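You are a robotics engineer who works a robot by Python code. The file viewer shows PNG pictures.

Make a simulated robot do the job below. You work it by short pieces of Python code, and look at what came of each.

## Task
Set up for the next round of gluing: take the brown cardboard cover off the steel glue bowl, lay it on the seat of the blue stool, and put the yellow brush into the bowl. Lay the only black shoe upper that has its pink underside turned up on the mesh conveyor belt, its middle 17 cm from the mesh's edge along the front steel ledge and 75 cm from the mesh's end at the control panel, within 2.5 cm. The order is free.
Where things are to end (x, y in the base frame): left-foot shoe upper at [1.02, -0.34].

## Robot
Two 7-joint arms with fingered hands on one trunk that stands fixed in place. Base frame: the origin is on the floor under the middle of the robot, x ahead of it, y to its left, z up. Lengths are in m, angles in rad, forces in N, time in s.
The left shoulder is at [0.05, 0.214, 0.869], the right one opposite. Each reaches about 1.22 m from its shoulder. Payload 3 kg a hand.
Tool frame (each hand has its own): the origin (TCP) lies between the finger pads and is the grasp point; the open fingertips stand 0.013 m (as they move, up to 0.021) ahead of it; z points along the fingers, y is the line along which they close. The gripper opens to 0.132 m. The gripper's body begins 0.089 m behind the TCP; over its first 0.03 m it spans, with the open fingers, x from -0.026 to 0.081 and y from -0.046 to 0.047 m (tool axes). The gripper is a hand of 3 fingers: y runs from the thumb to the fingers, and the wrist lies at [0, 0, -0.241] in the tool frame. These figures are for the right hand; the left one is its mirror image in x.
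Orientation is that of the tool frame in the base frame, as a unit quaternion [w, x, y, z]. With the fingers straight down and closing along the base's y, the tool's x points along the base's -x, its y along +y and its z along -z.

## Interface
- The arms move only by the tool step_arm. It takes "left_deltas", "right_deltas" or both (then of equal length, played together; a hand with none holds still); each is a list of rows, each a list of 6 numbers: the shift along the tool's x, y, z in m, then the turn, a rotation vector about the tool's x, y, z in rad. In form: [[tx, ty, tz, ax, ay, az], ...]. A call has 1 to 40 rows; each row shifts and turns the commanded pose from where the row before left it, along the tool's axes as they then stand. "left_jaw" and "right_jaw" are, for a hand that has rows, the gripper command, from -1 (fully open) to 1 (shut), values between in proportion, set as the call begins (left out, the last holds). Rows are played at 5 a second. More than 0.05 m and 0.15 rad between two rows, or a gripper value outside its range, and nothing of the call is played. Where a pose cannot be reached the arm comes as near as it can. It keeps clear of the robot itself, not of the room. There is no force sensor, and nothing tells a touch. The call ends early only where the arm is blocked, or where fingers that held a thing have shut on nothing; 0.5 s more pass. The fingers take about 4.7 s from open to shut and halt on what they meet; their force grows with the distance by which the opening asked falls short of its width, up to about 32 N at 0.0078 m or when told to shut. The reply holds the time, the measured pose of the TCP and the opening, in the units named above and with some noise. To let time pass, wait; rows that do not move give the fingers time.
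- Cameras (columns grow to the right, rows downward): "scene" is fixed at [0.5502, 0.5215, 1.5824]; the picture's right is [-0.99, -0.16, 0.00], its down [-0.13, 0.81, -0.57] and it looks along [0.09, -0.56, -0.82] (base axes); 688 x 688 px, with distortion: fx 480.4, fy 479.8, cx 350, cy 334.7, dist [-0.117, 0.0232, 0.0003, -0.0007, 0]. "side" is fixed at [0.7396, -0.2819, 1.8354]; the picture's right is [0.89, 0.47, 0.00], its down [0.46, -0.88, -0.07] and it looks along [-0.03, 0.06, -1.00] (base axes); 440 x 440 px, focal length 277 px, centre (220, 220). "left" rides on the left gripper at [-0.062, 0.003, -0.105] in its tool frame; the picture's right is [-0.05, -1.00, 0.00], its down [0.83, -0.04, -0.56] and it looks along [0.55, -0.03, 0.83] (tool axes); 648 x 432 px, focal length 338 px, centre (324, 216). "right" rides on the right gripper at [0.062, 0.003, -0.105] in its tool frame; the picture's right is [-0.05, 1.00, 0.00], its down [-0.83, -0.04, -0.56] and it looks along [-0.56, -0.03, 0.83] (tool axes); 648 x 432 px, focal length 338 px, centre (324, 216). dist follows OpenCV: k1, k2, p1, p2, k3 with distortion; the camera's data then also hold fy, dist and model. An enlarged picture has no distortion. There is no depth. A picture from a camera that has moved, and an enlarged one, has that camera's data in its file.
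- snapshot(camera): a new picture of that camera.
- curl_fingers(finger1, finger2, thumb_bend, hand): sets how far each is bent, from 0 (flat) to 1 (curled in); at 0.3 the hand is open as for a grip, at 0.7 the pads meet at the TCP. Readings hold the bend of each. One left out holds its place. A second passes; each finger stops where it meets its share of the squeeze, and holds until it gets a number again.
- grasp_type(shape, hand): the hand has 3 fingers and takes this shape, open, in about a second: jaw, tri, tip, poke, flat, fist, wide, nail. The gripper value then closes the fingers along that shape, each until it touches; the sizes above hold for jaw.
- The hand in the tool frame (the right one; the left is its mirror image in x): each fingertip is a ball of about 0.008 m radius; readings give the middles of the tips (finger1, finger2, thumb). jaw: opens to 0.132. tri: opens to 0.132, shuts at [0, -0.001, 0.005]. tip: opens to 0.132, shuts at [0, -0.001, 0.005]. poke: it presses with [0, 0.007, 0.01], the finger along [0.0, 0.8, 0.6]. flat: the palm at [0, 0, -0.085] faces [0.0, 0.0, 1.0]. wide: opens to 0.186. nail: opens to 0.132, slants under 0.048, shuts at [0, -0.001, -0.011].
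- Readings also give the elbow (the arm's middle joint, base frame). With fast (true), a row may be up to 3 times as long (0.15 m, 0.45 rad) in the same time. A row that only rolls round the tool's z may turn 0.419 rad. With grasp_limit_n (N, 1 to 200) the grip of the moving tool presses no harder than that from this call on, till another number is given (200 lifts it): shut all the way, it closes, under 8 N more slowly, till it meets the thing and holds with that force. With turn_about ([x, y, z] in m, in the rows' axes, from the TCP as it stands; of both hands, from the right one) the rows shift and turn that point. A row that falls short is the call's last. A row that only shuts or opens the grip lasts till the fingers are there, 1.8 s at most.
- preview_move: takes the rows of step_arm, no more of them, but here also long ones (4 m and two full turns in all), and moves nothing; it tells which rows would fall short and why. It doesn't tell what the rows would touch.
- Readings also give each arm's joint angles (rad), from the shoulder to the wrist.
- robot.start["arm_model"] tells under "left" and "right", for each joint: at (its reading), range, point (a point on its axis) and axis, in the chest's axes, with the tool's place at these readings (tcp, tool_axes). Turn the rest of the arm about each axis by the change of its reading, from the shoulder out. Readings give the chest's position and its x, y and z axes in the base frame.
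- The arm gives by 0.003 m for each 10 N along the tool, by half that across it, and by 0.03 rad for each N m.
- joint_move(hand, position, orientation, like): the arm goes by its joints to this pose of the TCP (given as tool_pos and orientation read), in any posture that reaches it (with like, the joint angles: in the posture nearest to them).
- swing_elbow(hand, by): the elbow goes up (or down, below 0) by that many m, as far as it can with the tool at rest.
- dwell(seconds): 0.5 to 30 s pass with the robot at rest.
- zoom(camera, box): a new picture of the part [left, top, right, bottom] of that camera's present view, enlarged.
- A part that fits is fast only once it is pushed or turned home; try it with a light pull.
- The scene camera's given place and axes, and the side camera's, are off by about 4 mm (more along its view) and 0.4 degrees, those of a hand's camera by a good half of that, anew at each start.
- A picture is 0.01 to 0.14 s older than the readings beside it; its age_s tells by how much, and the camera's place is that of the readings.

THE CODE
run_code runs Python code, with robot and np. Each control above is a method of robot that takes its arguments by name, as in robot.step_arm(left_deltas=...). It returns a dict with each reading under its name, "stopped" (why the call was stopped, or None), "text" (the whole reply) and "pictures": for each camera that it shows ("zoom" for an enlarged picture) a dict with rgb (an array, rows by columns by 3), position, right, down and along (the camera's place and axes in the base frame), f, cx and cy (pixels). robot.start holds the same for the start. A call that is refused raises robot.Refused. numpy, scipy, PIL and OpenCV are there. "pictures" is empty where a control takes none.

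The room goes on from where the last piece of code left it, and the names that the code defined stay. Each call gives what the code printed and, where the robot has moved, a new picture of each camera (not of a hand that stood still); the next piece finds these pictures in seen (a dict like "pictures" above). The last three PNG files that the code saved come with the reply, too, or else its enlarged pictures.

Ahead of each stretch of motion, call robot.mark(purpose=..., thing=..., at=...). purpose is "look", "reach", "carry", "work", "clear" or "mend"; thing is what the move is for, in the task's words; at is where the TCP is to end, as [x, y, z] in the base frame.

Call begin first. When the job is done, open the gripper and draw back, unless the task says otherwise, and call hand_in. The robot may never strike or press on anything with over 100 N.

Request:
begin()

```text
The code runs in /workdir/runs/start0.
time_s: 0.0
left_tool_pos: [0.5217, 0.1113, 1.1294]
left_orientation: [0.0, 0.058, 0.998, 0.0]
left_gripper_width: 0.1318
left_shape: jaw
left_bend: [0.3, 0.3, 0.3]
left_fingertips: [[-0.0118, 0.0743, 0.005], [0.0121, 0.0745, 0.0052], [-0.0003, -0.0745, 0.0032]]
left_joint angles: [-0.208, 0.075, -0.003, 0.326, 0.009, 0.538, 1.665]
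left_elbow: [0.2805, 0.1643, 1.468]
right_tool_pos: [0.537, -0.3282, 1.1252]
right_orientation: [-0.001, 0.058, 0.998, 0.0]
right_gripper_width: 0.1315
right_shape: jaw
right_bend: [0.3, 0.3, 0.3]
right_fingertips: [[0.0123, 0.073, 0.0048], [-0.0118, 0.0741, 0.0055], [0.0003, -0.0753, 0.0035]]
right_joint angles: [0.363, 0.089, -0.087, 0.309, 0.169, 0.545, -1.761]
right_elbow: [0.3037, -0.2547, 1.4609]
chest position: [0.0004, 0.0002, 0.9534]
chest axes: [[1.0, 0.0, 0.0], [0.0, 1.0, 0.0], [0.0, 0.0, 1.0]]
at 0 s; pictures: scene, right, left, side
```

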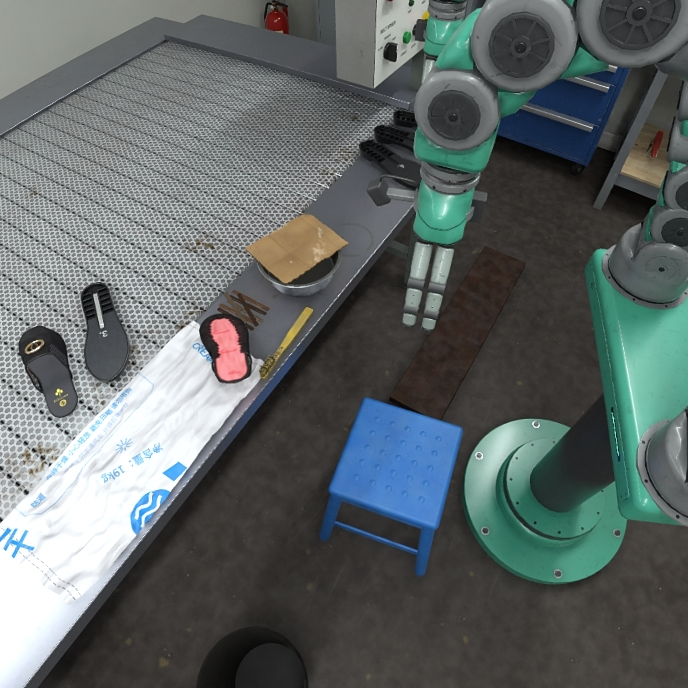

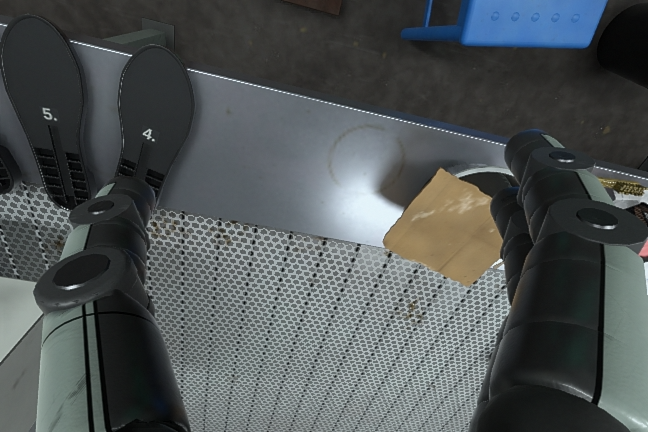

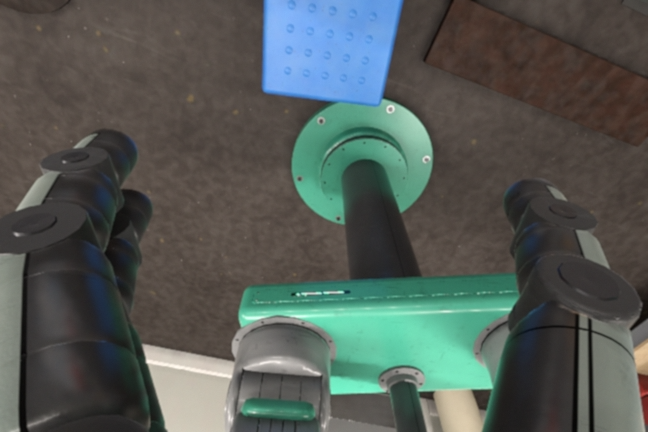

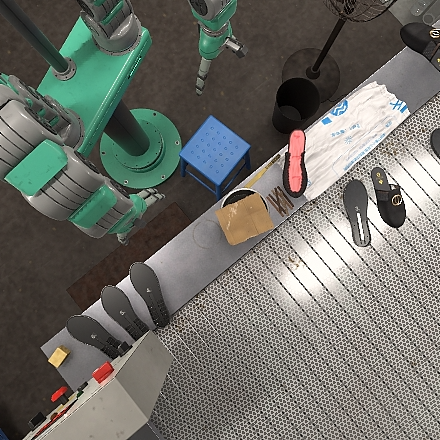

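```python
from PIL import Image
import json
st=robot.start
print(st.keys())
for k,v in st['pictures'].items():
    print(k,{a:(b if a!='rgb' else b.shape) for a,b in v.items()})
print(json.dumps(st['arm_model'],default=str))
z1=robot.zoom(camera='scene',box=[180,190,380,390])
print(z1['text'])
z2=robot.zoom(camera='side',box=[200,120,330,250])
z3=robot.zoom(camera='side',box=[165,100,275,210])
for i,z in enumerate([z1,z2,z3]):
    p=z['pictures']['zoom']; print({a:(b if a!='rgb' else b.shape) for a,b in p.items()})
    Image.fromarray(p['rgb']).save(f'z{i}.png')
```

```text
dict_keys(['stopped', 'text', 'time_s', 'left_tool_pos', 'left_orientation', 'left_gripper_width', 'left_shape', 'left_bend', 'left_fingertips', 'left_joint angles', 'left_elbow', 'right_tool_pos', 'right_orientation', 'right_gripper_width', 'right_shape', 'right_bend', 'right_fingertips', 'right_joint angles', 'right_elbow', 'chest position', 'chest axes', 'pictures', 'arm_model'])
scene {'position': array([0.5502, 0.5215, 1.5824]), 'right': array([-0.9873, -0.1588,  0.    ]), 'down': array([-0.1308,  0.8131, -0.5672]), 'along': array([ 0.0901, -0.56  , -0.8236]), 'f': 480.4, 'cx': 350.0, 'cy': 334.7, 'fy': 479.8, 'dist': array([-0.117 ,  0.0232,  0.0003, -0.0007,  0.    ]), 'model': 'radial', 'age_s': 0.041, 'rgb': (688, 688, 3)}
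right {'position': array([ 0.4751, -0.3187,  1.23  ]), 'right': array([ 1.664e-01,  9.861e-01, -2.000e-04]), 'down': array([ 0.8205, -0.1382,  0.5548]), 'along': array([ 0.5471, -0.0924, -0.832 ]), 'f': 338.2, 'cx': 324.0, 'cy': 216.0, 'age_s': 0.04, 'rgb': (432, 648, 3)}
left {'position': array([0.583 , 0.1083, 1.2352]), 'right': array([-0.0642, -0.998 , -0.    ]), 'down': array([-0.8295,  0.0533,  0.5561]), 'along': array([-0.5548,  0.0357, -0.8312]), 'f': 338.2, 'cx': 324.0, 'cy': 216.0, 'age_s': 0.042, 'rgb': (432, 648, 3)}
side {'position': array([ 0.7396, -0.2819,  1.8354]), 'right': array([0.8851, 0.4655, 0.    ]), 'down': array([ 0.4644, -0.8831, -0.0661]), 'along': array([-0.0308,  0.0585, -0.9978]), 'f': 276.6, 'cx': 220.0, 'cy': 220.0, 'age_s': 0.035, 'rgb': (440, 440, 3)}
{"left": {"at": [-0.20752, 0.0747, -0.00436, 0.32568, 0.00838, 0.53826, 1.66487], "range": [[-2.46091, 2.46091], [-0.41888, 0.64577], [-0.62832, 0.62832], [-0.29671, 0.64577], [-2.86234, 2.86234], [-0.68068, 0.68068], [-3.00197, 3.00197]], "point": [[0.05, 0.2137, -0.085], [0.0666, 0.2103, 0.1505], [0.0995, 0.203, 0.2982], [0.2803, 0.1627, 0.5125], [0.3544, 0.1469, 0.5159], [0.5215, 0.1113, 0.4178], [0.5216, 0.1113, 0.3578]], "axis": [[0.0, 0.0, 1.0], [0.6182, 2.9356, 0.0], [-1.908, 0.4018, 0.4449], [0.8318, 3.9124, 0.0336], [-0.9771, 0.2081, -0.0441], [0.625, 2.9342, -0.0002], [-0.0002, 0.0001, 1.0]], "slides": [false, false, false, false, false, false, false], "tcp": [0.5216, 0.1113, 0.1764], "tool_axes": [[-0.9933, 0.1155, -0.0003], [0.1155, 0.9933, -0.0001], [0.0002, -0.0001, -1.0]]}, "right": {"at": [0.36303, 0.08954, -0.08727, 0.3084, 0.1686, 0.54507, -1.76051], "range": [[-2.46091, 2.46091], [-0.41888, 0.64577], [-0.62832, 0.62832], [-0.29671, 0.64577], [-2.86234, 2.86234], [-0.68068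, 0.68068], [-3.00197, 3.00197]], "point": [[0.05, -0.2138, -0.085], [0.069, -0.221, 0.15], [0.1088, -0.229, 0.2958], [0.3018, -0.2549, 0.5044], [0.3739, -0.2776, 0.5092], [0.5376, -0.3293, 0.4134], [0.5376, -0.3292, 0.3534]], "axis": [[0.0, 0.0, -1.0], [1.0655, 2.8044, 0.0], [1.8025, -0.6848, -0.5311], [1.2265, 3.7479, -0.6702], [0.9518, -0.3002, 0.0633], [0.9023, 2.8611, -0.0001], [-0.0009, 0.0002, -1.0]], "slides": [false, false, false, false, false, false, false], "tcp": [0.5374, -0.3292, 0.1721], "tool_axes": [[-0.9933, 0.1154, 0.0009], [0.1154, 0.9933, 0.0001], [-0.0009, 0.0002, -1.0]]}}
3.36 times; it has an f, cx and cy of its own
{'position': array([0.5502, 0.5215, 1.5824]), 'right': array([-0.9873, -0.1588,  0.    ]), 'down': array([-0.1308,  0.8131, -0.5672]), 'along': array([ 0.0901, -0.56  , -0.8236]), 'f': 1613.1, 'cx': 585.7, 'cy': 499.2, 'age_s': 0.041, 'rgb': (688, 688, 3)}
{'position': array([ 0.7396, -0.2819,  1.8354]), 'right': array([0.8851, 0.4655, 0.    ]), 'down': array([ 0.4644, -0.8831, -0.0661]), 'along': array([-0.0308,  0.0585, -0.9978]), 'f': 936.1, 'cx': 67.7, 'cy': 338.5, 'age_s': 0.035, 'rgb': (440, 440, 3)}
{'position': array([ 0.7396, -0.2819,  1.8354]), 'right': array([0.8851, 0.4655, 0.    ]), 'down': array([ 0.4644, -0.8831, -0.0661]), 'along': array([-0.0308,  0.0585, -0.9978]), 'f': 1106.3, 'cx': 220.0, 'cy': 480.0, 'age_s': 0.035, 'rgb': (440, 440, 3)}
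at 0 s; pictures: z0.png, z1.png, z2.png
```

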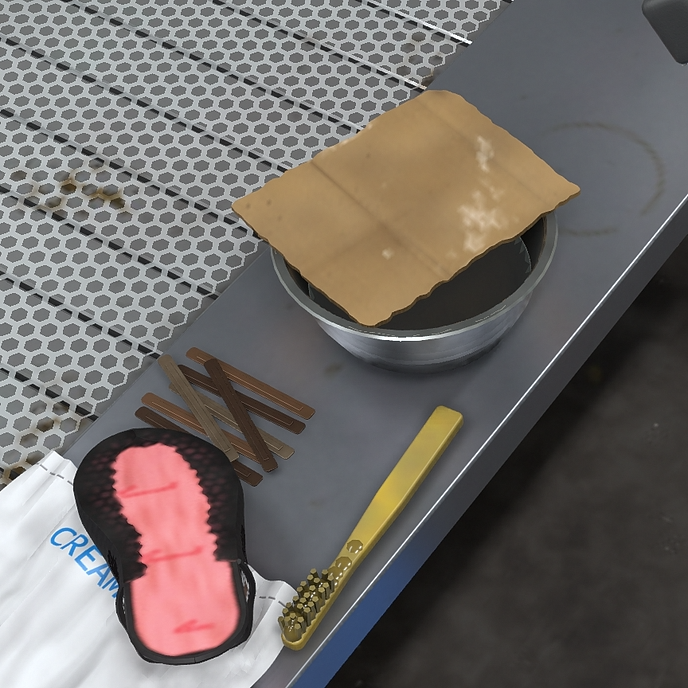

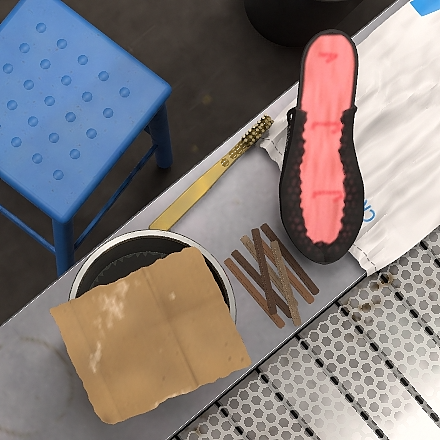

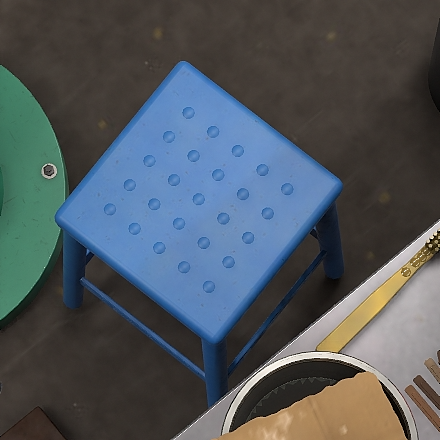

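```python
import cv2
from scipy.spatial.transform import Rotation as Rot
def ray(p,u,v):
    if 'dist' in p and p.get('dist') is not None:
        K=np.array([[p['f'],0,p['cx']],[0,p.get('fy',p['f']),p['cy']],[0,0,1]])
        x,y=cv2.undistortPoints(np.array([[[u,v]]],float),K,np.array(p['dist'])).ravel()
    else:
        x=(u-p['cx'])/p['f']; y=(v-p['cy'])/p['f']
    d=np.array(p['right'])*x+np.array(p['down'])*y+np.array(p['along'])
    return np.array(p['position']),d/np.linalg.norm(d)
def onz(p,u,v,z):
    o,d=ray(p,u,v); return o+d*(z-o[2])/d[2]
def tri(*obs):
    A=np.zeros((3,3));b=np.zeros(3);rs=[]
    for p,u,v in obs:
        o,d=ray(p,u,v);M=np.eye(3)-np.outer(d,d);A+=M;b+=M@o;rs.append((o,M))
    x=np.linalg.solve(A,b)
    return x.round(4),[round(float(np.linalg.norm(M@(x-o))),4) for o,M in rs]
def proj(p,X):
    d=np.array(X)-p['position']; x=d@p['right']/(d@p['along']); y=d@p['down']/(d@p['along'])
    if p.get('dist') is not None:
        k1,k2,p1,p2,k3=p['dist']; r2=x*x+y*y; f=1+k1*r2+k2*r2*r2
        x,y=x*f+2*p1*x*y+p2*(r2+2*x*x), y*f+p1*(r2+2*y*y)+2*p2*x*y
    return np.array([p['cx']+p['f']*x,p['cy']+p.get('fy',p['f'])*y])
def zoom(cam,box,name=None,scale=1):
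    p=robot.zoom(camera=cam,box=box)['pictures']['zoom']
    if name:
        im=Image.fromarray(p['rgb'])
        if scale!=1: im=im.resize((im.width*scale,im.height*scale),Image.LANCZOS)
        im.save(name)
    return p
A,B,C=[z['pictures']['zoom'] for z in (z1,z2,z3)]
P0=st['pictures']
print('cover')
for a,b in [((233,207),(250,365)),((369,325),(198,248)),((580,190),(49,309)),((440,90),(108,424))]:
    print(tri((A,*a),(B,*b)))
print('brush')
for a,b in [((449,410),(153,229)),((290,645),(270,118))]:
    print(tri((A,*a),(B,*b)))
print('shoe')
for a,b in [((192,625),(328,57)),((148,490),(326,195)),((170,553),(325,123)),((190,662),(331,30)),((140,429),(322,265))]:
    print(tri((A,*a),(B,*b)))
S1=zoom('scene',[175,290,290,405],'a.png')
S2=zoom('side',[255,125,330,200],'b.png',2)
S3=zoom('scene',[310,385,490,565],'c.png')
```

```text
cover
(array([ 0.8885, -0.1607,  0.8508]), [0.0036, 0.0036])
(array([ 0.7817, -0.0766,  0.8536]), [0.0051, 0.0051])
(array([ 0.6742, -0.2066,  0.8539]), [0.0032, 0.0032])
(array([ 0.7834, -0.2851,  0.8524]), [0.0051, 0.0051])
brush
(array([ 0.7327, -0.0674,  0.793 ]), [0.0022, 0.0022])
(array([0.7897, 0.1077, 0.7893]), [0.0045, 0.0045])
shoe
(array([0.8099, 0.156 , 0.8886]), [0.0031, 0.0031])
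(array([0.8814, 0.0446, 0.8317]), [0.0028, 0.0028])
(array([0.8421, 0.1025, 0.8644]), [0.0019, 0.0019])
(array([0.8006, 0.1798, 0.8961]), [0.0018, 0.0018])
(array([ 0.9159, -0.0182,  0.7999]), [0.0045, 0.0045])
at 0 s; pictures: a.png, b.png, c.png
```

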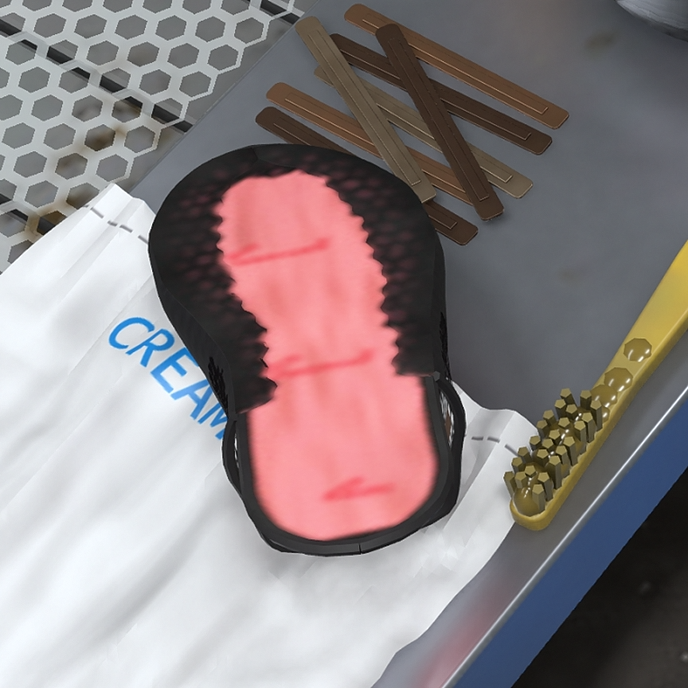

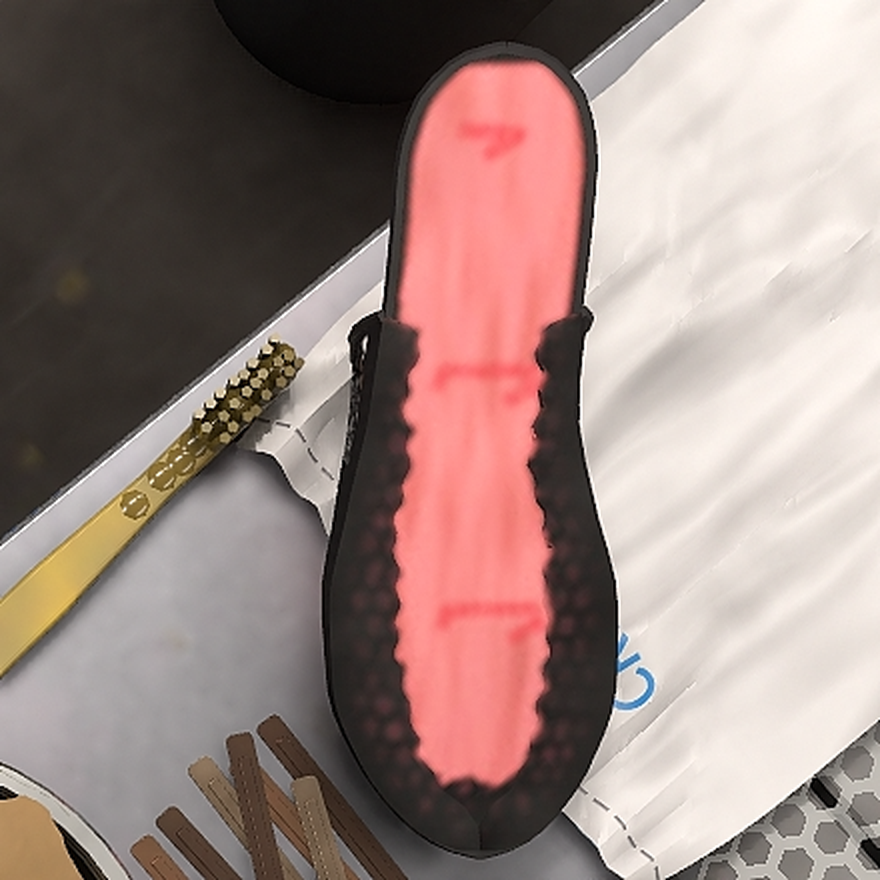

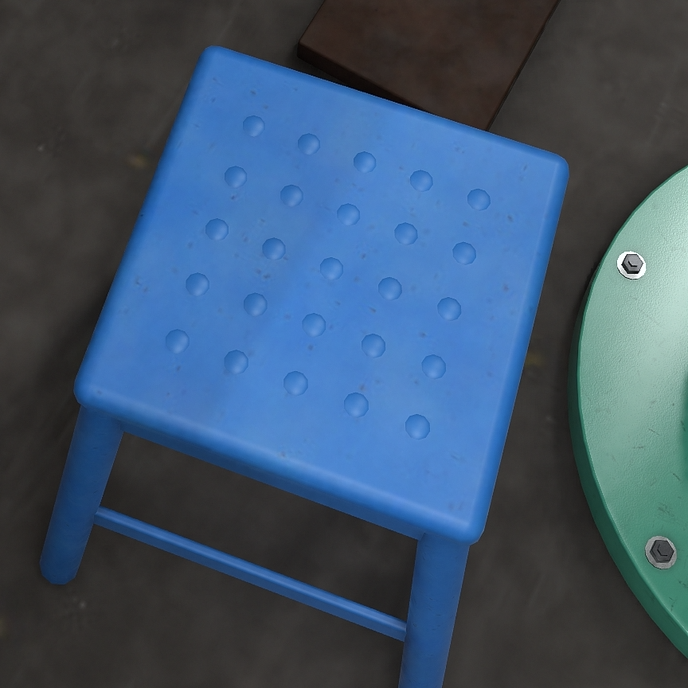

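```python
R1=zoom('right',[370,140,610,300],'a.png',2)
L1=zoom('left',[240,0,420,120],'b.png',2)
R2=zoom('right',[528,140,648,220],'c.png',2)
print('stool')
for a,b in [((331,268),(199,199)),((254,126),(209,286)),((478,199),(110,209)),((417,426),(188,113)),((177,341),(287,189))]:
    print(tri((S3,*a),(C,*b)))
```

```text
stool
(array([0.5039, 0.1004, 0.464 ]), [0.0043, 0.0043])
(array([0.5669, 0.0077, 0.4634]), [0.0044, 0.0044])
(array([0.4106, 0.0369, 0.4641]), [0.004, 0.004])
(array([0.4398, 0.193 , 0.4629]), [0.0038, 0.0038])
(array([0.5965, 0.1639, 0.4627]), [0.004, 0.004])
at 0 s; pictures: a.png, b.png, c.png
```

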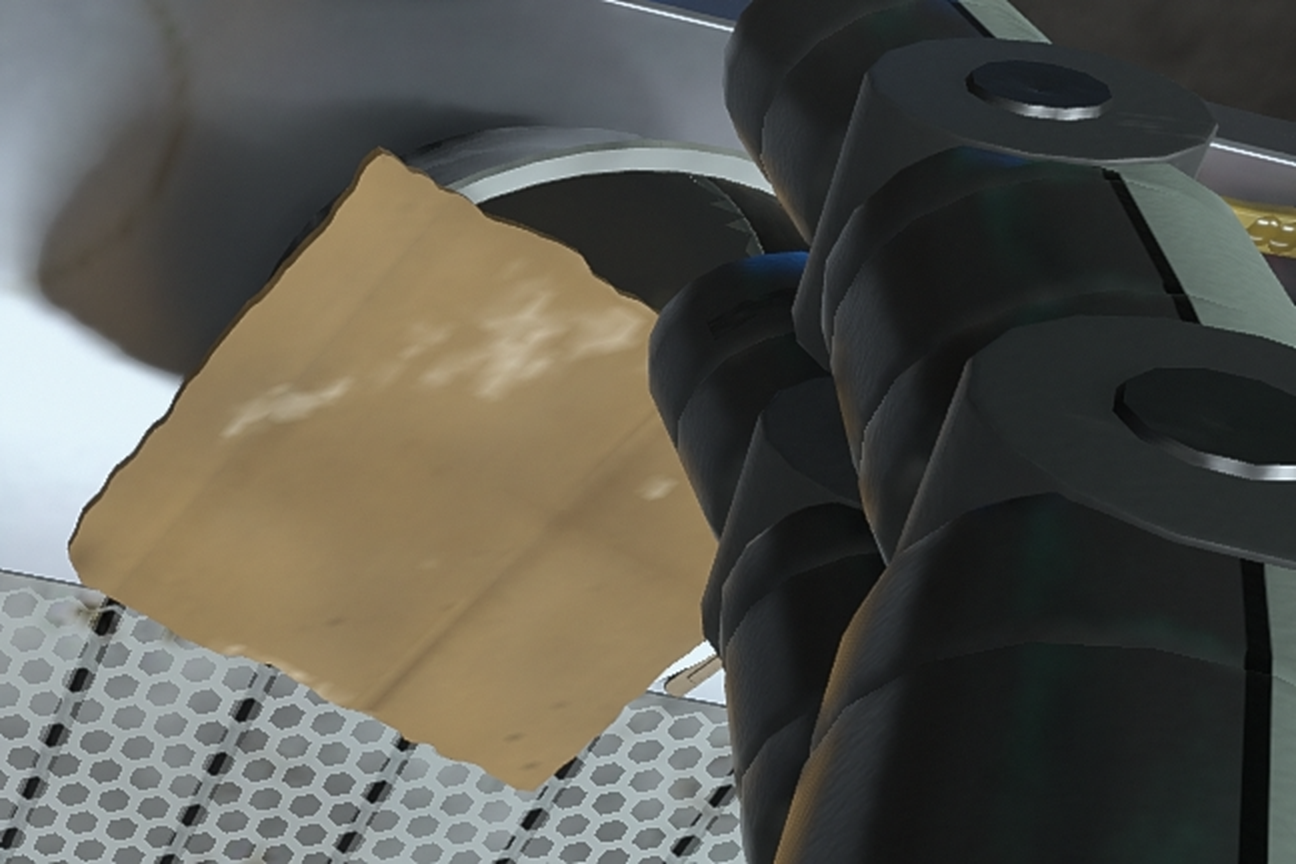

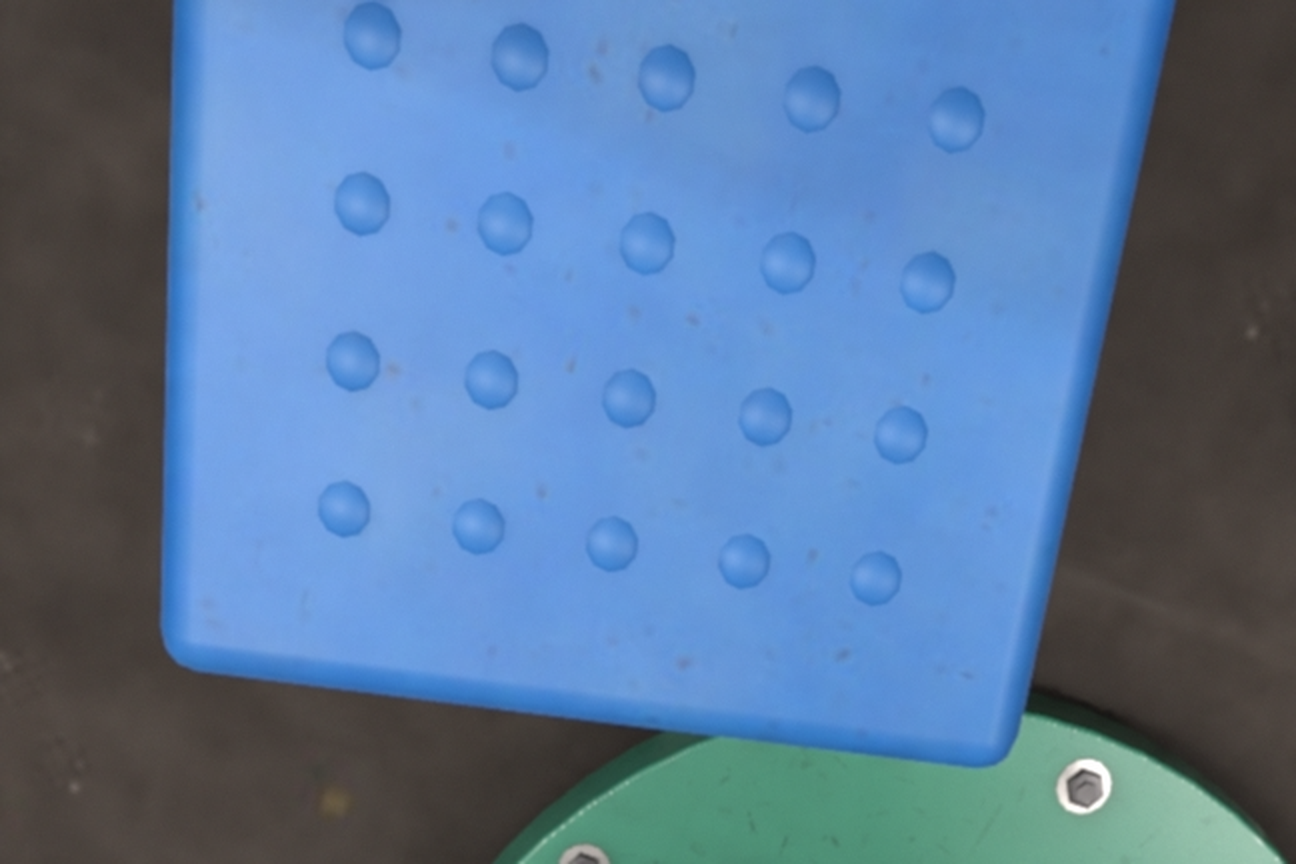

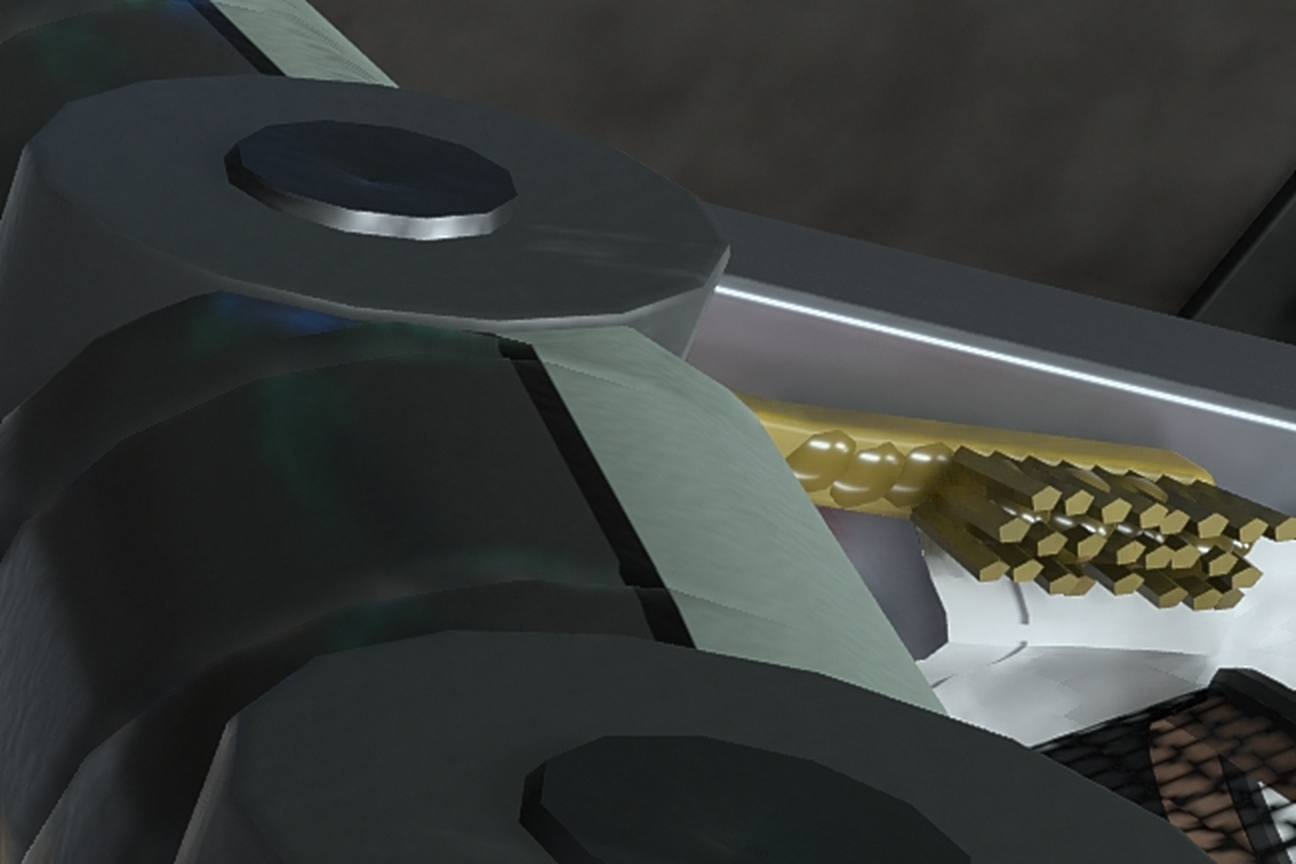

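```python
S4=zoom('scene',[240,195,355,310],'a.png',2)
D4=zoom('side',[208,178,283,253],'b.png',3)
R3=zoom('right',[440,0,620,120],'c.png',2)
```

```text
at 0 s; pictures: a.png, b.png, c.png
```

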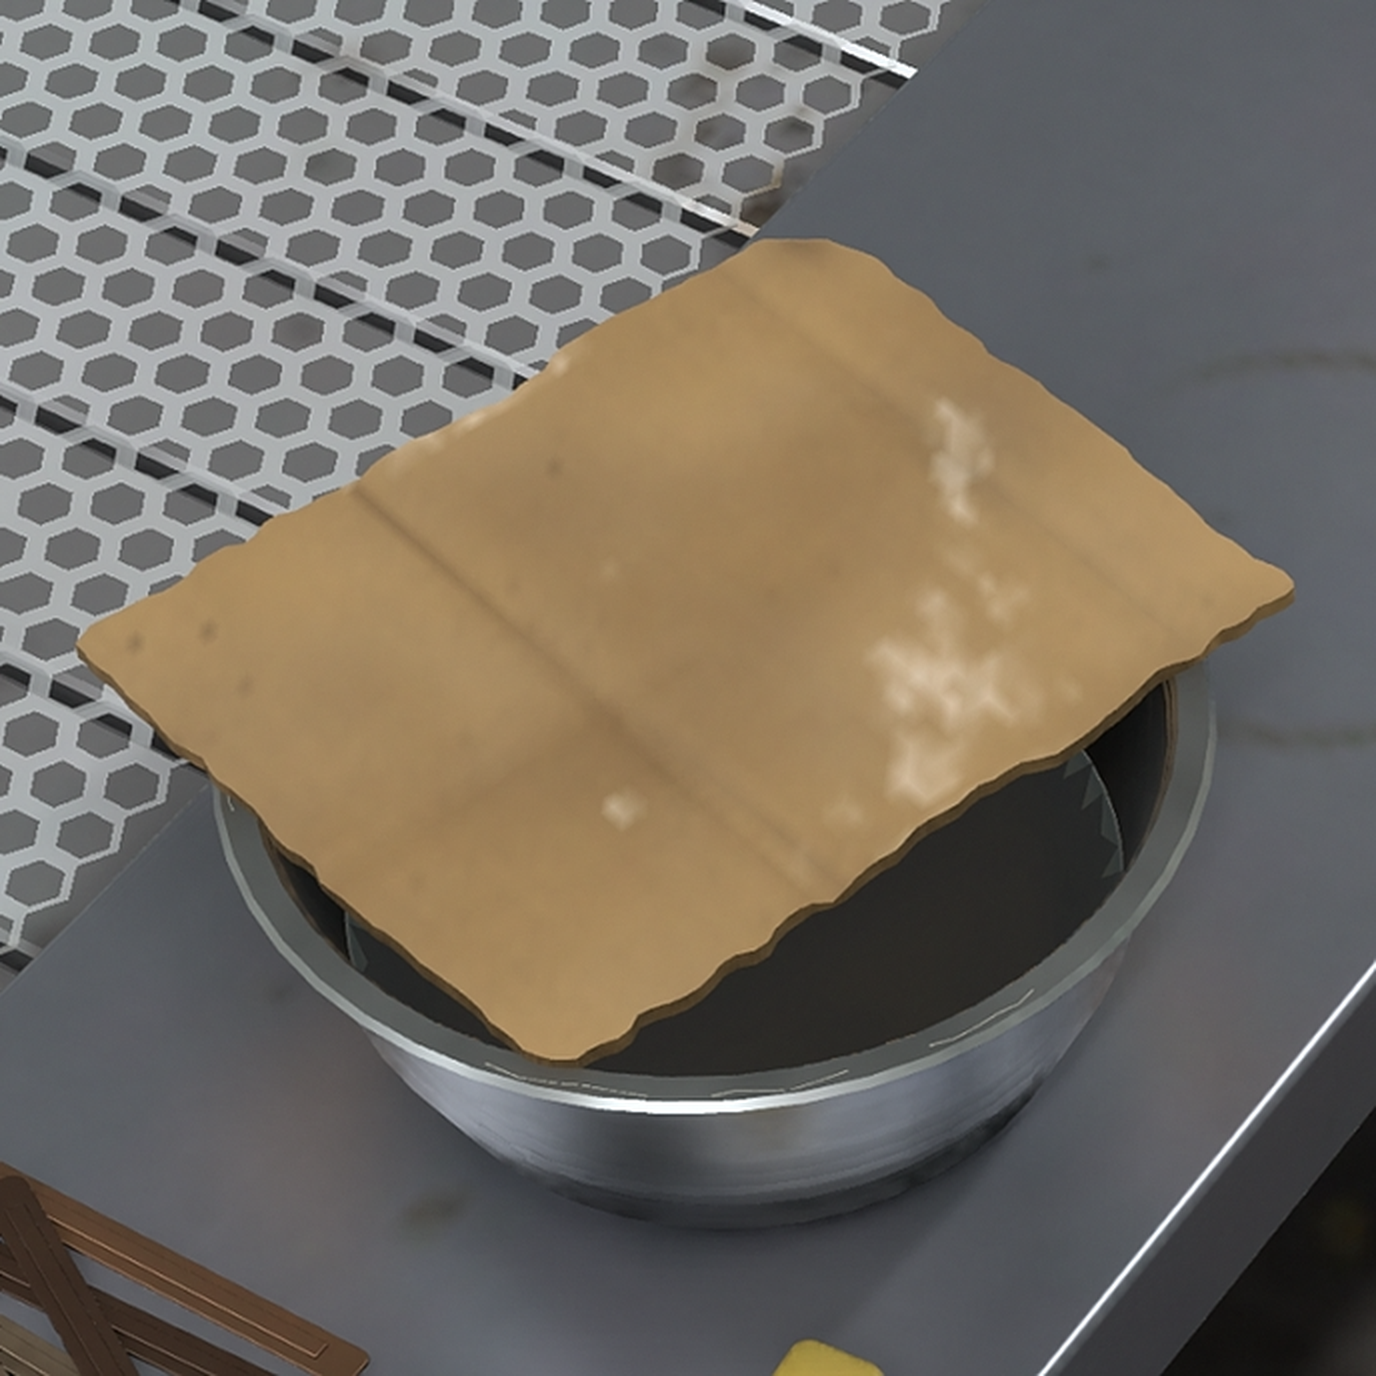

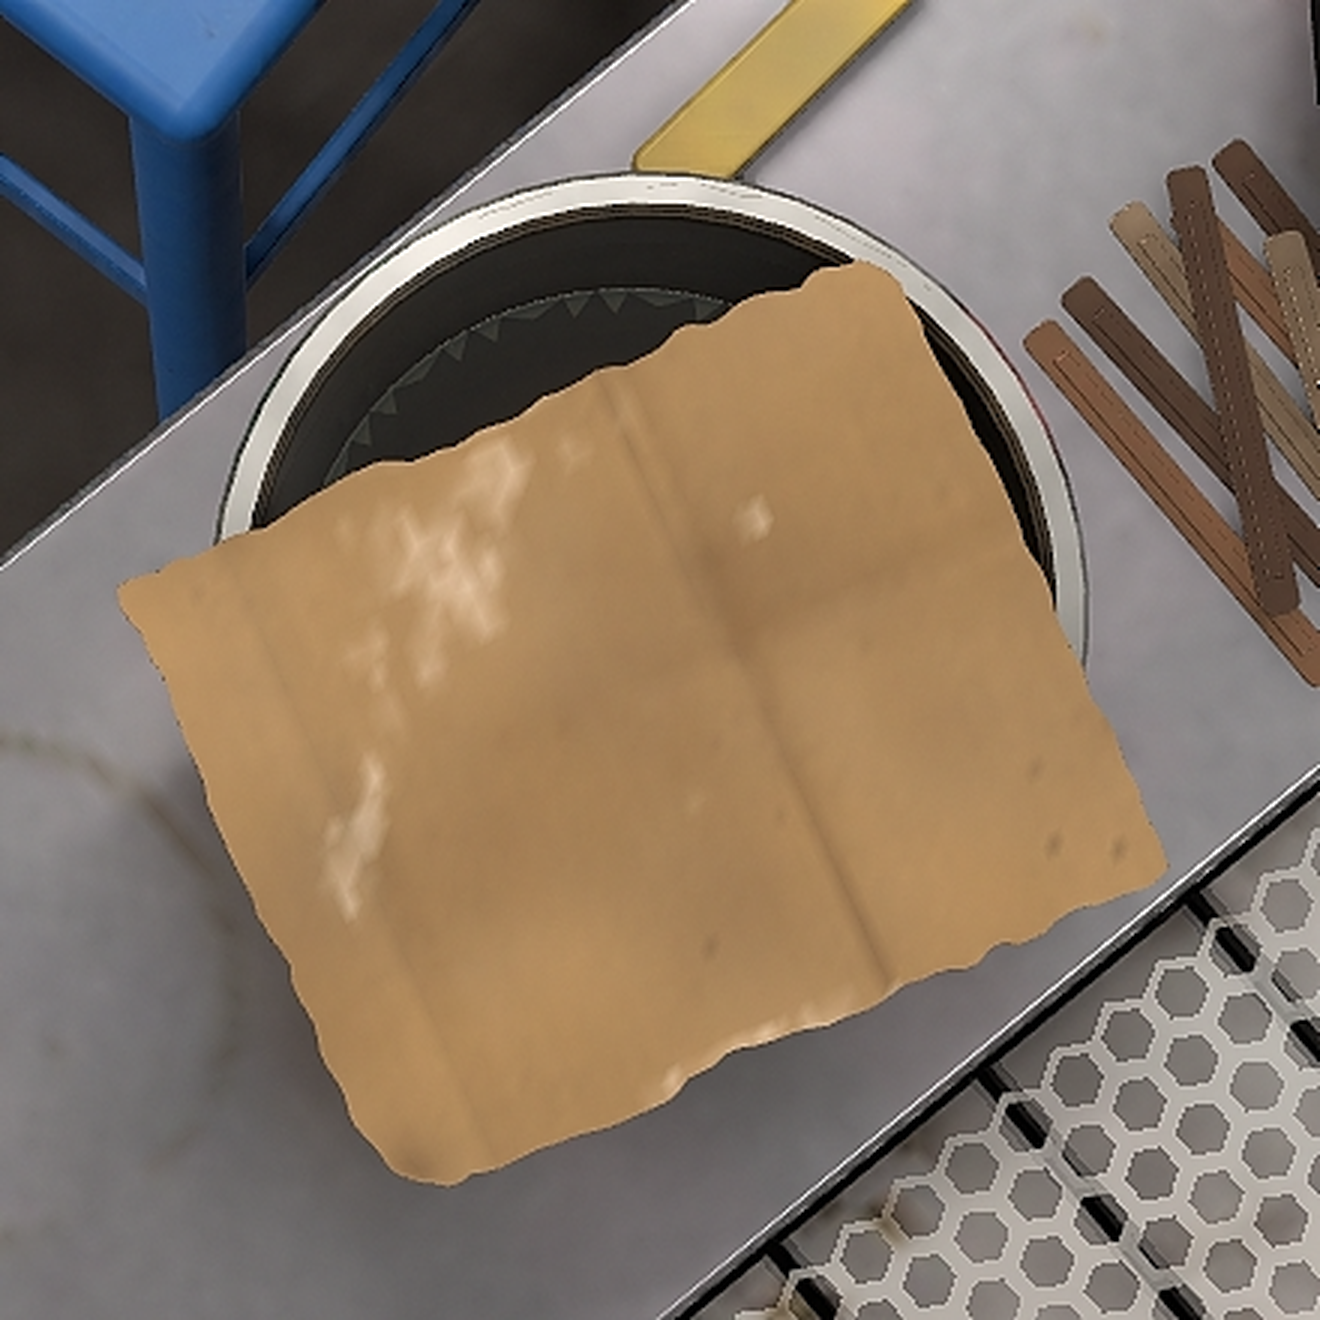

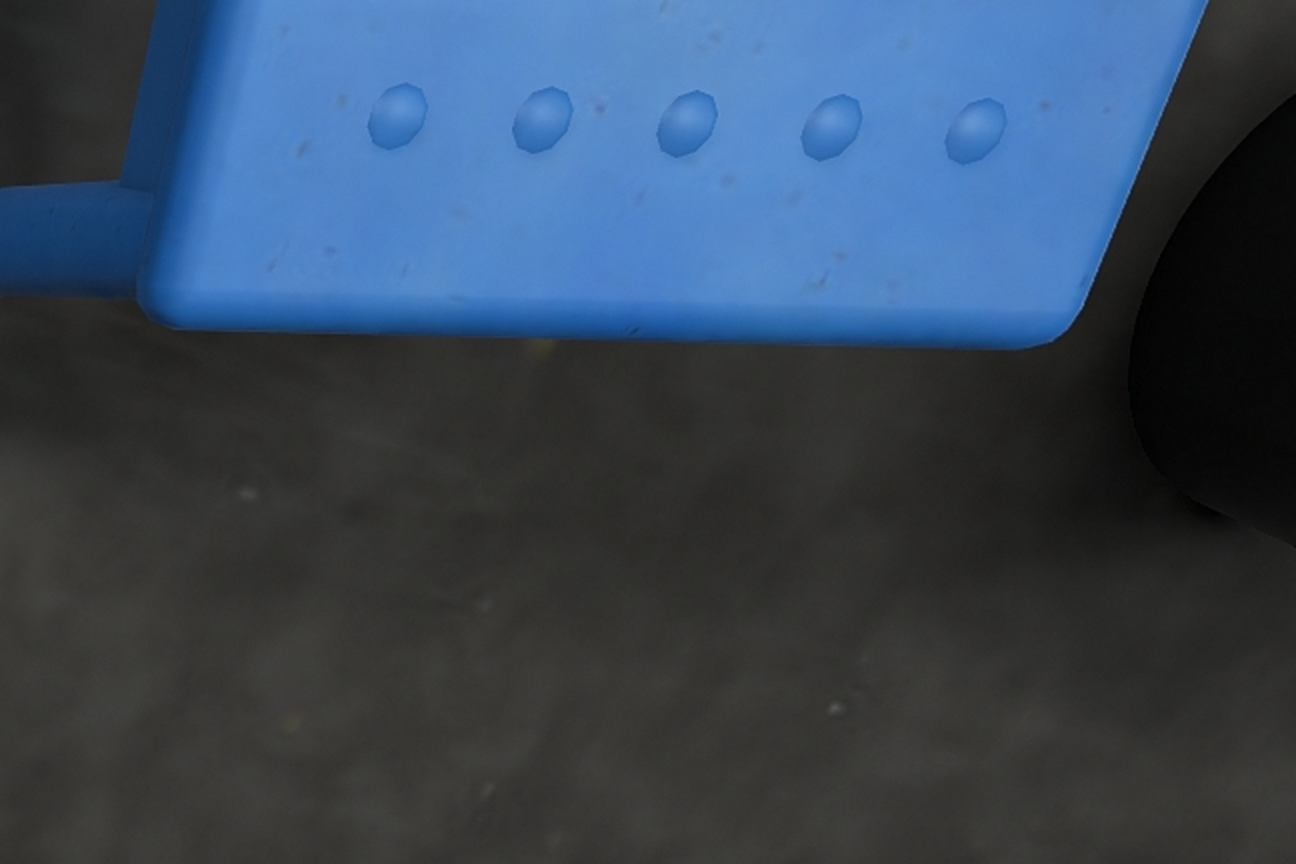

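```python
from scipy.optimize import least_squares
for p,n in [(A,'scene'),(S1,'scene'),(S3,'scene'),(S4,'scene'),(B,'side'),(C,'side'),(S2,'side'),(D4,'side'),(R1,'right'),(R2,'right'),(R3,'right'),(L1,'left')]: p['cam']=n
for k in P0: P0[k]['cam']=k
def h(p,u,v,s=1): return (p,(u+0.5)/s-0.5,(v+0.5)/s-0.5)
OBS=[
 [h(S3,331,268),h(C,199,199),h(L1,647,243,2)],
 [h(S3,478,199),h(C,110,209),h(L1,876,578,2)],
 [h(S3,417,426),h(C,188,113),h(L1,344,509,2)],
 [h(S3,254,126),h(C,209,286),h(R3,398,116,2)],
 [h(S3,177,341),h(C,287,189),h(R3,976,131,2)],
 [h(S3,631,265),h(L1,1084,786,2),h(C,49,171)],
 [h(S4,621,808,2),h(D4,755,518,3),h(R1,656,489,2)],
 [h(S4,208,631,2),h(D4,1053,845,3),h(R1,515,737,2)],
 [h(S4,554,466,2),h(D4,711,945,3),h(R1,334,622,2)],
 [h(S4,1294,586,2),h(D4,119,588,3),h(R1,380,151,2)],
 [h(S4,943,402,2),h(D4,352,915,3),h(R1,228,433,2)],
 [h(S1,637,351),h(S2,135,504,2),h(R2,820,460,2)],
 [h(S1,328,495),h(S2,522,135,2)],
]
for o in OBS: print(tri(*o))
CAMS=['scene','side','right','left']
CORR={c:np.zeros(6) for c in CAMS}
def fix(p,c=None):
    c=CORR[p['cam']] if c is None else c
    M=np.array([p['right'],p['down'],p['along']]).T
    M2=M@Rot.from_rotvec(c[3:]).as_matrix()
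    q=dict(p); q['position']=p['position']+M@c[:3]; q['right'],q['down'],q['along']=M2.T
    return q
def ba(OBS):
    X0=np.concatenate([np.zeros(24)]+[tri(*o)[0] for o in OBS])
    def res(x):
        r=[]
        for i,c in enumerate(CAMS):
            s=1 if i<2 else 0.6
            r+=list(x[6*i:6*i+3]/(np.array([.003,.003,.005])*s))+list(x[6*i+3:6*i+6]/(0.005*s))
        for j,o in enumerate(OBS):
            X=x[24+3*j:27+3*j]
            for p,u,v in o:
                i=CAMS.index(p['cam']); q=fix(p,x[6*i:6*i+6])
                r+=list((proj(q,X)-[u,v])/p['f']*np.linalg.norm(X-q['position'])/0.0006)
        return np.array(r)
    s=least_squares(res,X0)
    for i,c in enumerate(CAMS): CORR[c]=s.x[6*i:6*i+6]; print(c,CORR[c].round(4))
    print(s.cost)
ba(OBS)
def T(*o): return tri(*[(fix(p),u,v) for p,u,v in o])
def Z(o,z): return onz(fix(o[0]),o[1],o[2],z).round(4)
for o in OBS: print(T(*o))
```

```text
(array([0.5056, 0.1008, 0.4641]), [0.006, 0.0026, 0.0033])
(array([0.4121, 0.0371, 0.4633]), [0.0056, 0.0024, 0.0033])
(array([0.4415, 0.1936, 0.4628]), [0.0056, 0.0021, 0.0036])
(array([0.5686, 0.0066, 0.4619]), [0.0059, 0.0033, 0.0038])
(array([0.5984, 0.163 , 0.461 ]), [0.0057, 0.003, 0.004])
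(array([0.3217, 0.0246, 0.4489]), [0.0398, 0.0593, 0.0231])
(array([ 0.7831, -0.1355,  0.8535]), [0.0039, 0.0035, 0.0022])
(array([ 0.8664, -0.1661,  0.8533]), [0.0038, 0.0036, 0.0014])
(array([ 0.8145, -0.2165,  0.854 ]), [0.0038, 0.0038, 0.0017])
(array([ 0.6752, -0.2076,  0.8538]), [0.0042, 0.0035, 0.0017])
(array([ 0.7472, -0.2439,  0.8545]), [0.0042, 0.0037, 0.0011])
(array([0.7683, 0.0397, 0.7954]), [0.0049, 0.0038, 0.0026])
(array([0.8166, 0.1606, 0.8897]), [0.0036, 0.0036])
scene [ 0.0109 -0.0105  0.0696  0.0451 -0.0073 -0.0432]
side [-0.0134 -0.0217  0.0306  0.016   0.0149 -0.0529]
right [ 0.0234  0.0196 -0.0206 -0.0063  0.0487 -0.0032]
left [ 0.0175 -0.0011  0.0257 -0.0199 -0.035   0.0632]
3889.0993189978867
(array([0.5067, 0.0829, 0.6297]), [0.0041, 0.0047, 0.0084])
(array([0.431 , 0.0299, 0.6283]), [0.0077, 0.0095, 0.0159])
(array([0.4546, 0.158 , 0.6326]), [0.0014, 0.0048, 0.0049])
(array([0.566 , 0.0025, 0.6231]), [0.0011, 0.0021, 0.0011])
(array([0.5857, 0.137 , 0.6267]), [0.0016, 0.0025, 0.002])
(array([0.3498, 0.017 , 0.5986]), [0.0142, 0.0256, 0.0128])
(array([ 0.7592, -0.1126,  0.9309]), [0.0004, 0.0011, 0.0011])
(array([ 0.834 , -0.1369,  0.9304]), [0.0015, 0.0014, 0.0014])
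(array([ 0.7903, -0.1841,  0.9299]), [0.0009, 0.0012, 0.0013])
(array([ 0.6666, -0.1816,  0.9304]), [0.0036, 0.0011, 0.0028])
(array([ 0.7318, -0.2114,  0.9301]), [0.0025, 0.0002, 0.0027])
(array([0.7379, 0.0426, 0.8878]), [0.0029, 0.0028, 0.0033])
(array([0.7735, 0.1534, 0.9667]), [0.0018, 0.0018])
at 0 s; pictures: none, as the robot has not moved
```

```python
OBS[5]=OBS[5][:2]
print(tri(*OBS[5]))
ba(OBS)
for o in OBS: print(T(*o))
```

```text
(array([ 0.2164, -0.1037,  0.0419]), [0.0049, 0.0049])
scene [-0.0046 -0.0013  0.0015 -0.0041 -0.0023  0.0006]
side [-0.005  -0.0034 -0.0075 -0.0048  0.0033 -0.002 ]
right [ 0.0008  0.001   0.0024  0.0057 -0.0004 -0.0008]
left [ 0.0006  0.0002  0.0037  0.0008  0.0006 -0.0011]
45.72968799946208
(array([0.5066, 0.101 , 0.4556]), [0.0002, 0.0001, 0.0002])
(array([0.4126, 0.0366, 0.4546]), [0.0003, 0.0004, 0.0002])
(array([0.442 , 0.1943, 0.4548]), [0.0003, 0.0006, 0.0005])
(array([0.5701, 0.0078, 0.4543]), [0.0004, 0.0003, 0.0002])
(array([0.6   , 0.165 , 0.4544]), [0.0002, 0.0006, 0.0006])
(array([ 0.2173, -0.1044,  0.0285]), [0.0001, 0.0001])
(array([ 0.7859, -0.1347,  0.8486]), [0.0002, 0.0012, 0.0011])
(array([ 0.87  , -0.1654,  0.8478]), [0.0005, 0.0009, 0.0007])
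(array([ 0.8178, -0.2162,  0.8483]), [0.0003, 0.0007, 0.0006])
(array([ 0.6774, -0.2074,  0.8489]), [0.0005, 0.0007, 0.0003])
(array([ 0.7501, -0.2439,  0.8489]), [0.0001, 0.0005, 0.0004])
(array([0.7707, 0.0414, 0.7912]), [0.0009, 0.0025, 0.0021])
(array([0.8188, 0.163 , 0.8896]), [0.0003, 0.0003])
at 0 s; pictures: none, as the robot has not moved
```

```python
OBS.pop(11); ba(OBS)
zc=np.mean([T(*o)[0][2] for o in OBS[6:11]]); print('cover z',zc, 'stool',T(*OBS[0]))
rim=[(217,540),(245,435),(330,300),(470,205),(640,170),(800,200),(950,290),(1040,420),(1090,600)]
def circ(P):
    P=np.array(P)[:,:2]; s=np.linalg.lstsq(np.c_[2*P,np.ones(len(P))],(P**2).sum(1),rcond=None)[0]
    return s[:2],np.sqrt(s[2]+s[0]**2+s[1]**2)
print('rim side',circ([Z(h(D4,*r,3),zc-0.004) for r in rim]))
print('rim scene',circ([Z(h(S4,*r,2),zc-0.004) for r in [(211,790),(240,895),(350,1015),(500,1087),(680,1112),(900,1075),(1080,980),(1185,855),(1217,730)]]))
cov=[Z(h(D4,*r,3),zc) for r in [(119,588),(205,790),(292,975),(355,1125),(400,1175),(450,1186),(680,1092),(895,990),(1168,872),(1055,610),(900,280),(860,262),(600,372),(380,464)]]
print(np.array(cov))
print('stick',T(h(S4,365,1360,2),h(D4,1028,338,3)), T(h(S1,568,118),h(D4,1028,338,3)),T(h(S1,472,237),h(D4,1228,148,3)))
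print('cloth corner',T(h(S1,116,184),h(S2,622,868,2)))
print('ledge stain',T(h(S4,435,1212,2),h(D4,1095,33,3)))
print('ledge front edge',[Z(h(D4,*r,3),0.78) for r in [(0,570),(690,5)]],[Z(h(S4,*r,2),0.78) for r in [(1043,1374),(1375,965)]])
print('ledge back edge',[Z(h(D4,*r,3),0.78) for r in [(660,1318),(1318,770)]],[Z(h(S4,*r,2),0.78) for r in [(0,995),(985,0)]])
S5=zoom('scene',[230,285,345,400],'a.png',2)
D5=zoom('side',[225,135,300,210],'b.png',3)
D6=zoom('side',[100,180,360,440],'c.png',3)
for p,n in [(S5,'scene'),(D5,'side'),(D6,'side')]: p['cam']=n
```

```text
scene [-0.0034  0.0005 -0.0001 -0.0009 -0.0033  0.0016]
side [-0.0011  0.      0.0003 -0.0005  0.      0.0012]
right [ 0.0002  0.0005 -0.0024  0.0011  0.0015 -0.0009]
left [ 0.0004  0.0002  0.0031  0.0006  0.0003 -0.0005]
5.180353639775396
cover z 0.85236 stool (array([0.5072, 0.1011, 0.4603]), [0.0002, 0.0002, 0.0001])
rim side (array([ 0.77416528, -0.15915943]), np.float64(0.0892317539027968))
rim scene (array([ 0.77472147, -0.15980699]), np.float64(0.08996488506996755))
[[ 0.6774 -0.2066  0.8524]
 [ 0.7119 -0.2348  0.8524]
 [ 0.7448 -0.2598  0.8524]
 [ 0.77   -0.2806  0.8524]
 [ 0.7827 -0.2853  0.8524]
 [ 0.7926 -0.2826  0.8524]
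 [ 0.8249 -0.2443  0.8524]
 [ 0.8539 -0.206   0.8524]
 [ 0.8919 -0.1592  0.8524]
 [ 0.8475 -0.1225  0.8524]
 [ 0.789  -0.077   0.8524]
 [ 0.78   -0.0775  0.8524]
 [ 0.7435 -0.1221  0.8524]
 [ 0.7126 -0.1596  0.8524]]
stick (array([ 0.8232, -0.0603,  0.7803]), [0.0, 0.0]) (array([ 0.823 , -0.0602,  0.779 ]), [0.0003, 0.0003]) (array([ 0.8426, -0.0028,  0.7804]), [0.0004, 0.0004])
cloth corner (array([0.9653, 0.004 , 0.7947]), [0.0005, 0.0005])
ledge stain (array([ 0.7937, -0.0213,  0.8755]), [0.006, 0.006])
ledge front edge [array([ 0.6481, -0.2096,  0.78  ]), array([ 0.7241, -0.0292,  0.78  ])] [array([ 0.7022, -0.0765,  0.78  ]), array([ 0.6583, -0.1821,  0.78  ])]
ledge back edge [array([ 0.8498, -0.2867,  0.78  ]), array([ 0.922 , -0.1152,  0.78  ])] [array([ 0.9134, -0.1341,  0.78  ]), array([ 0.7847, -0.4438,  0.78  ])]
at 0 s; pictures: a.png, b.png, c.png
```

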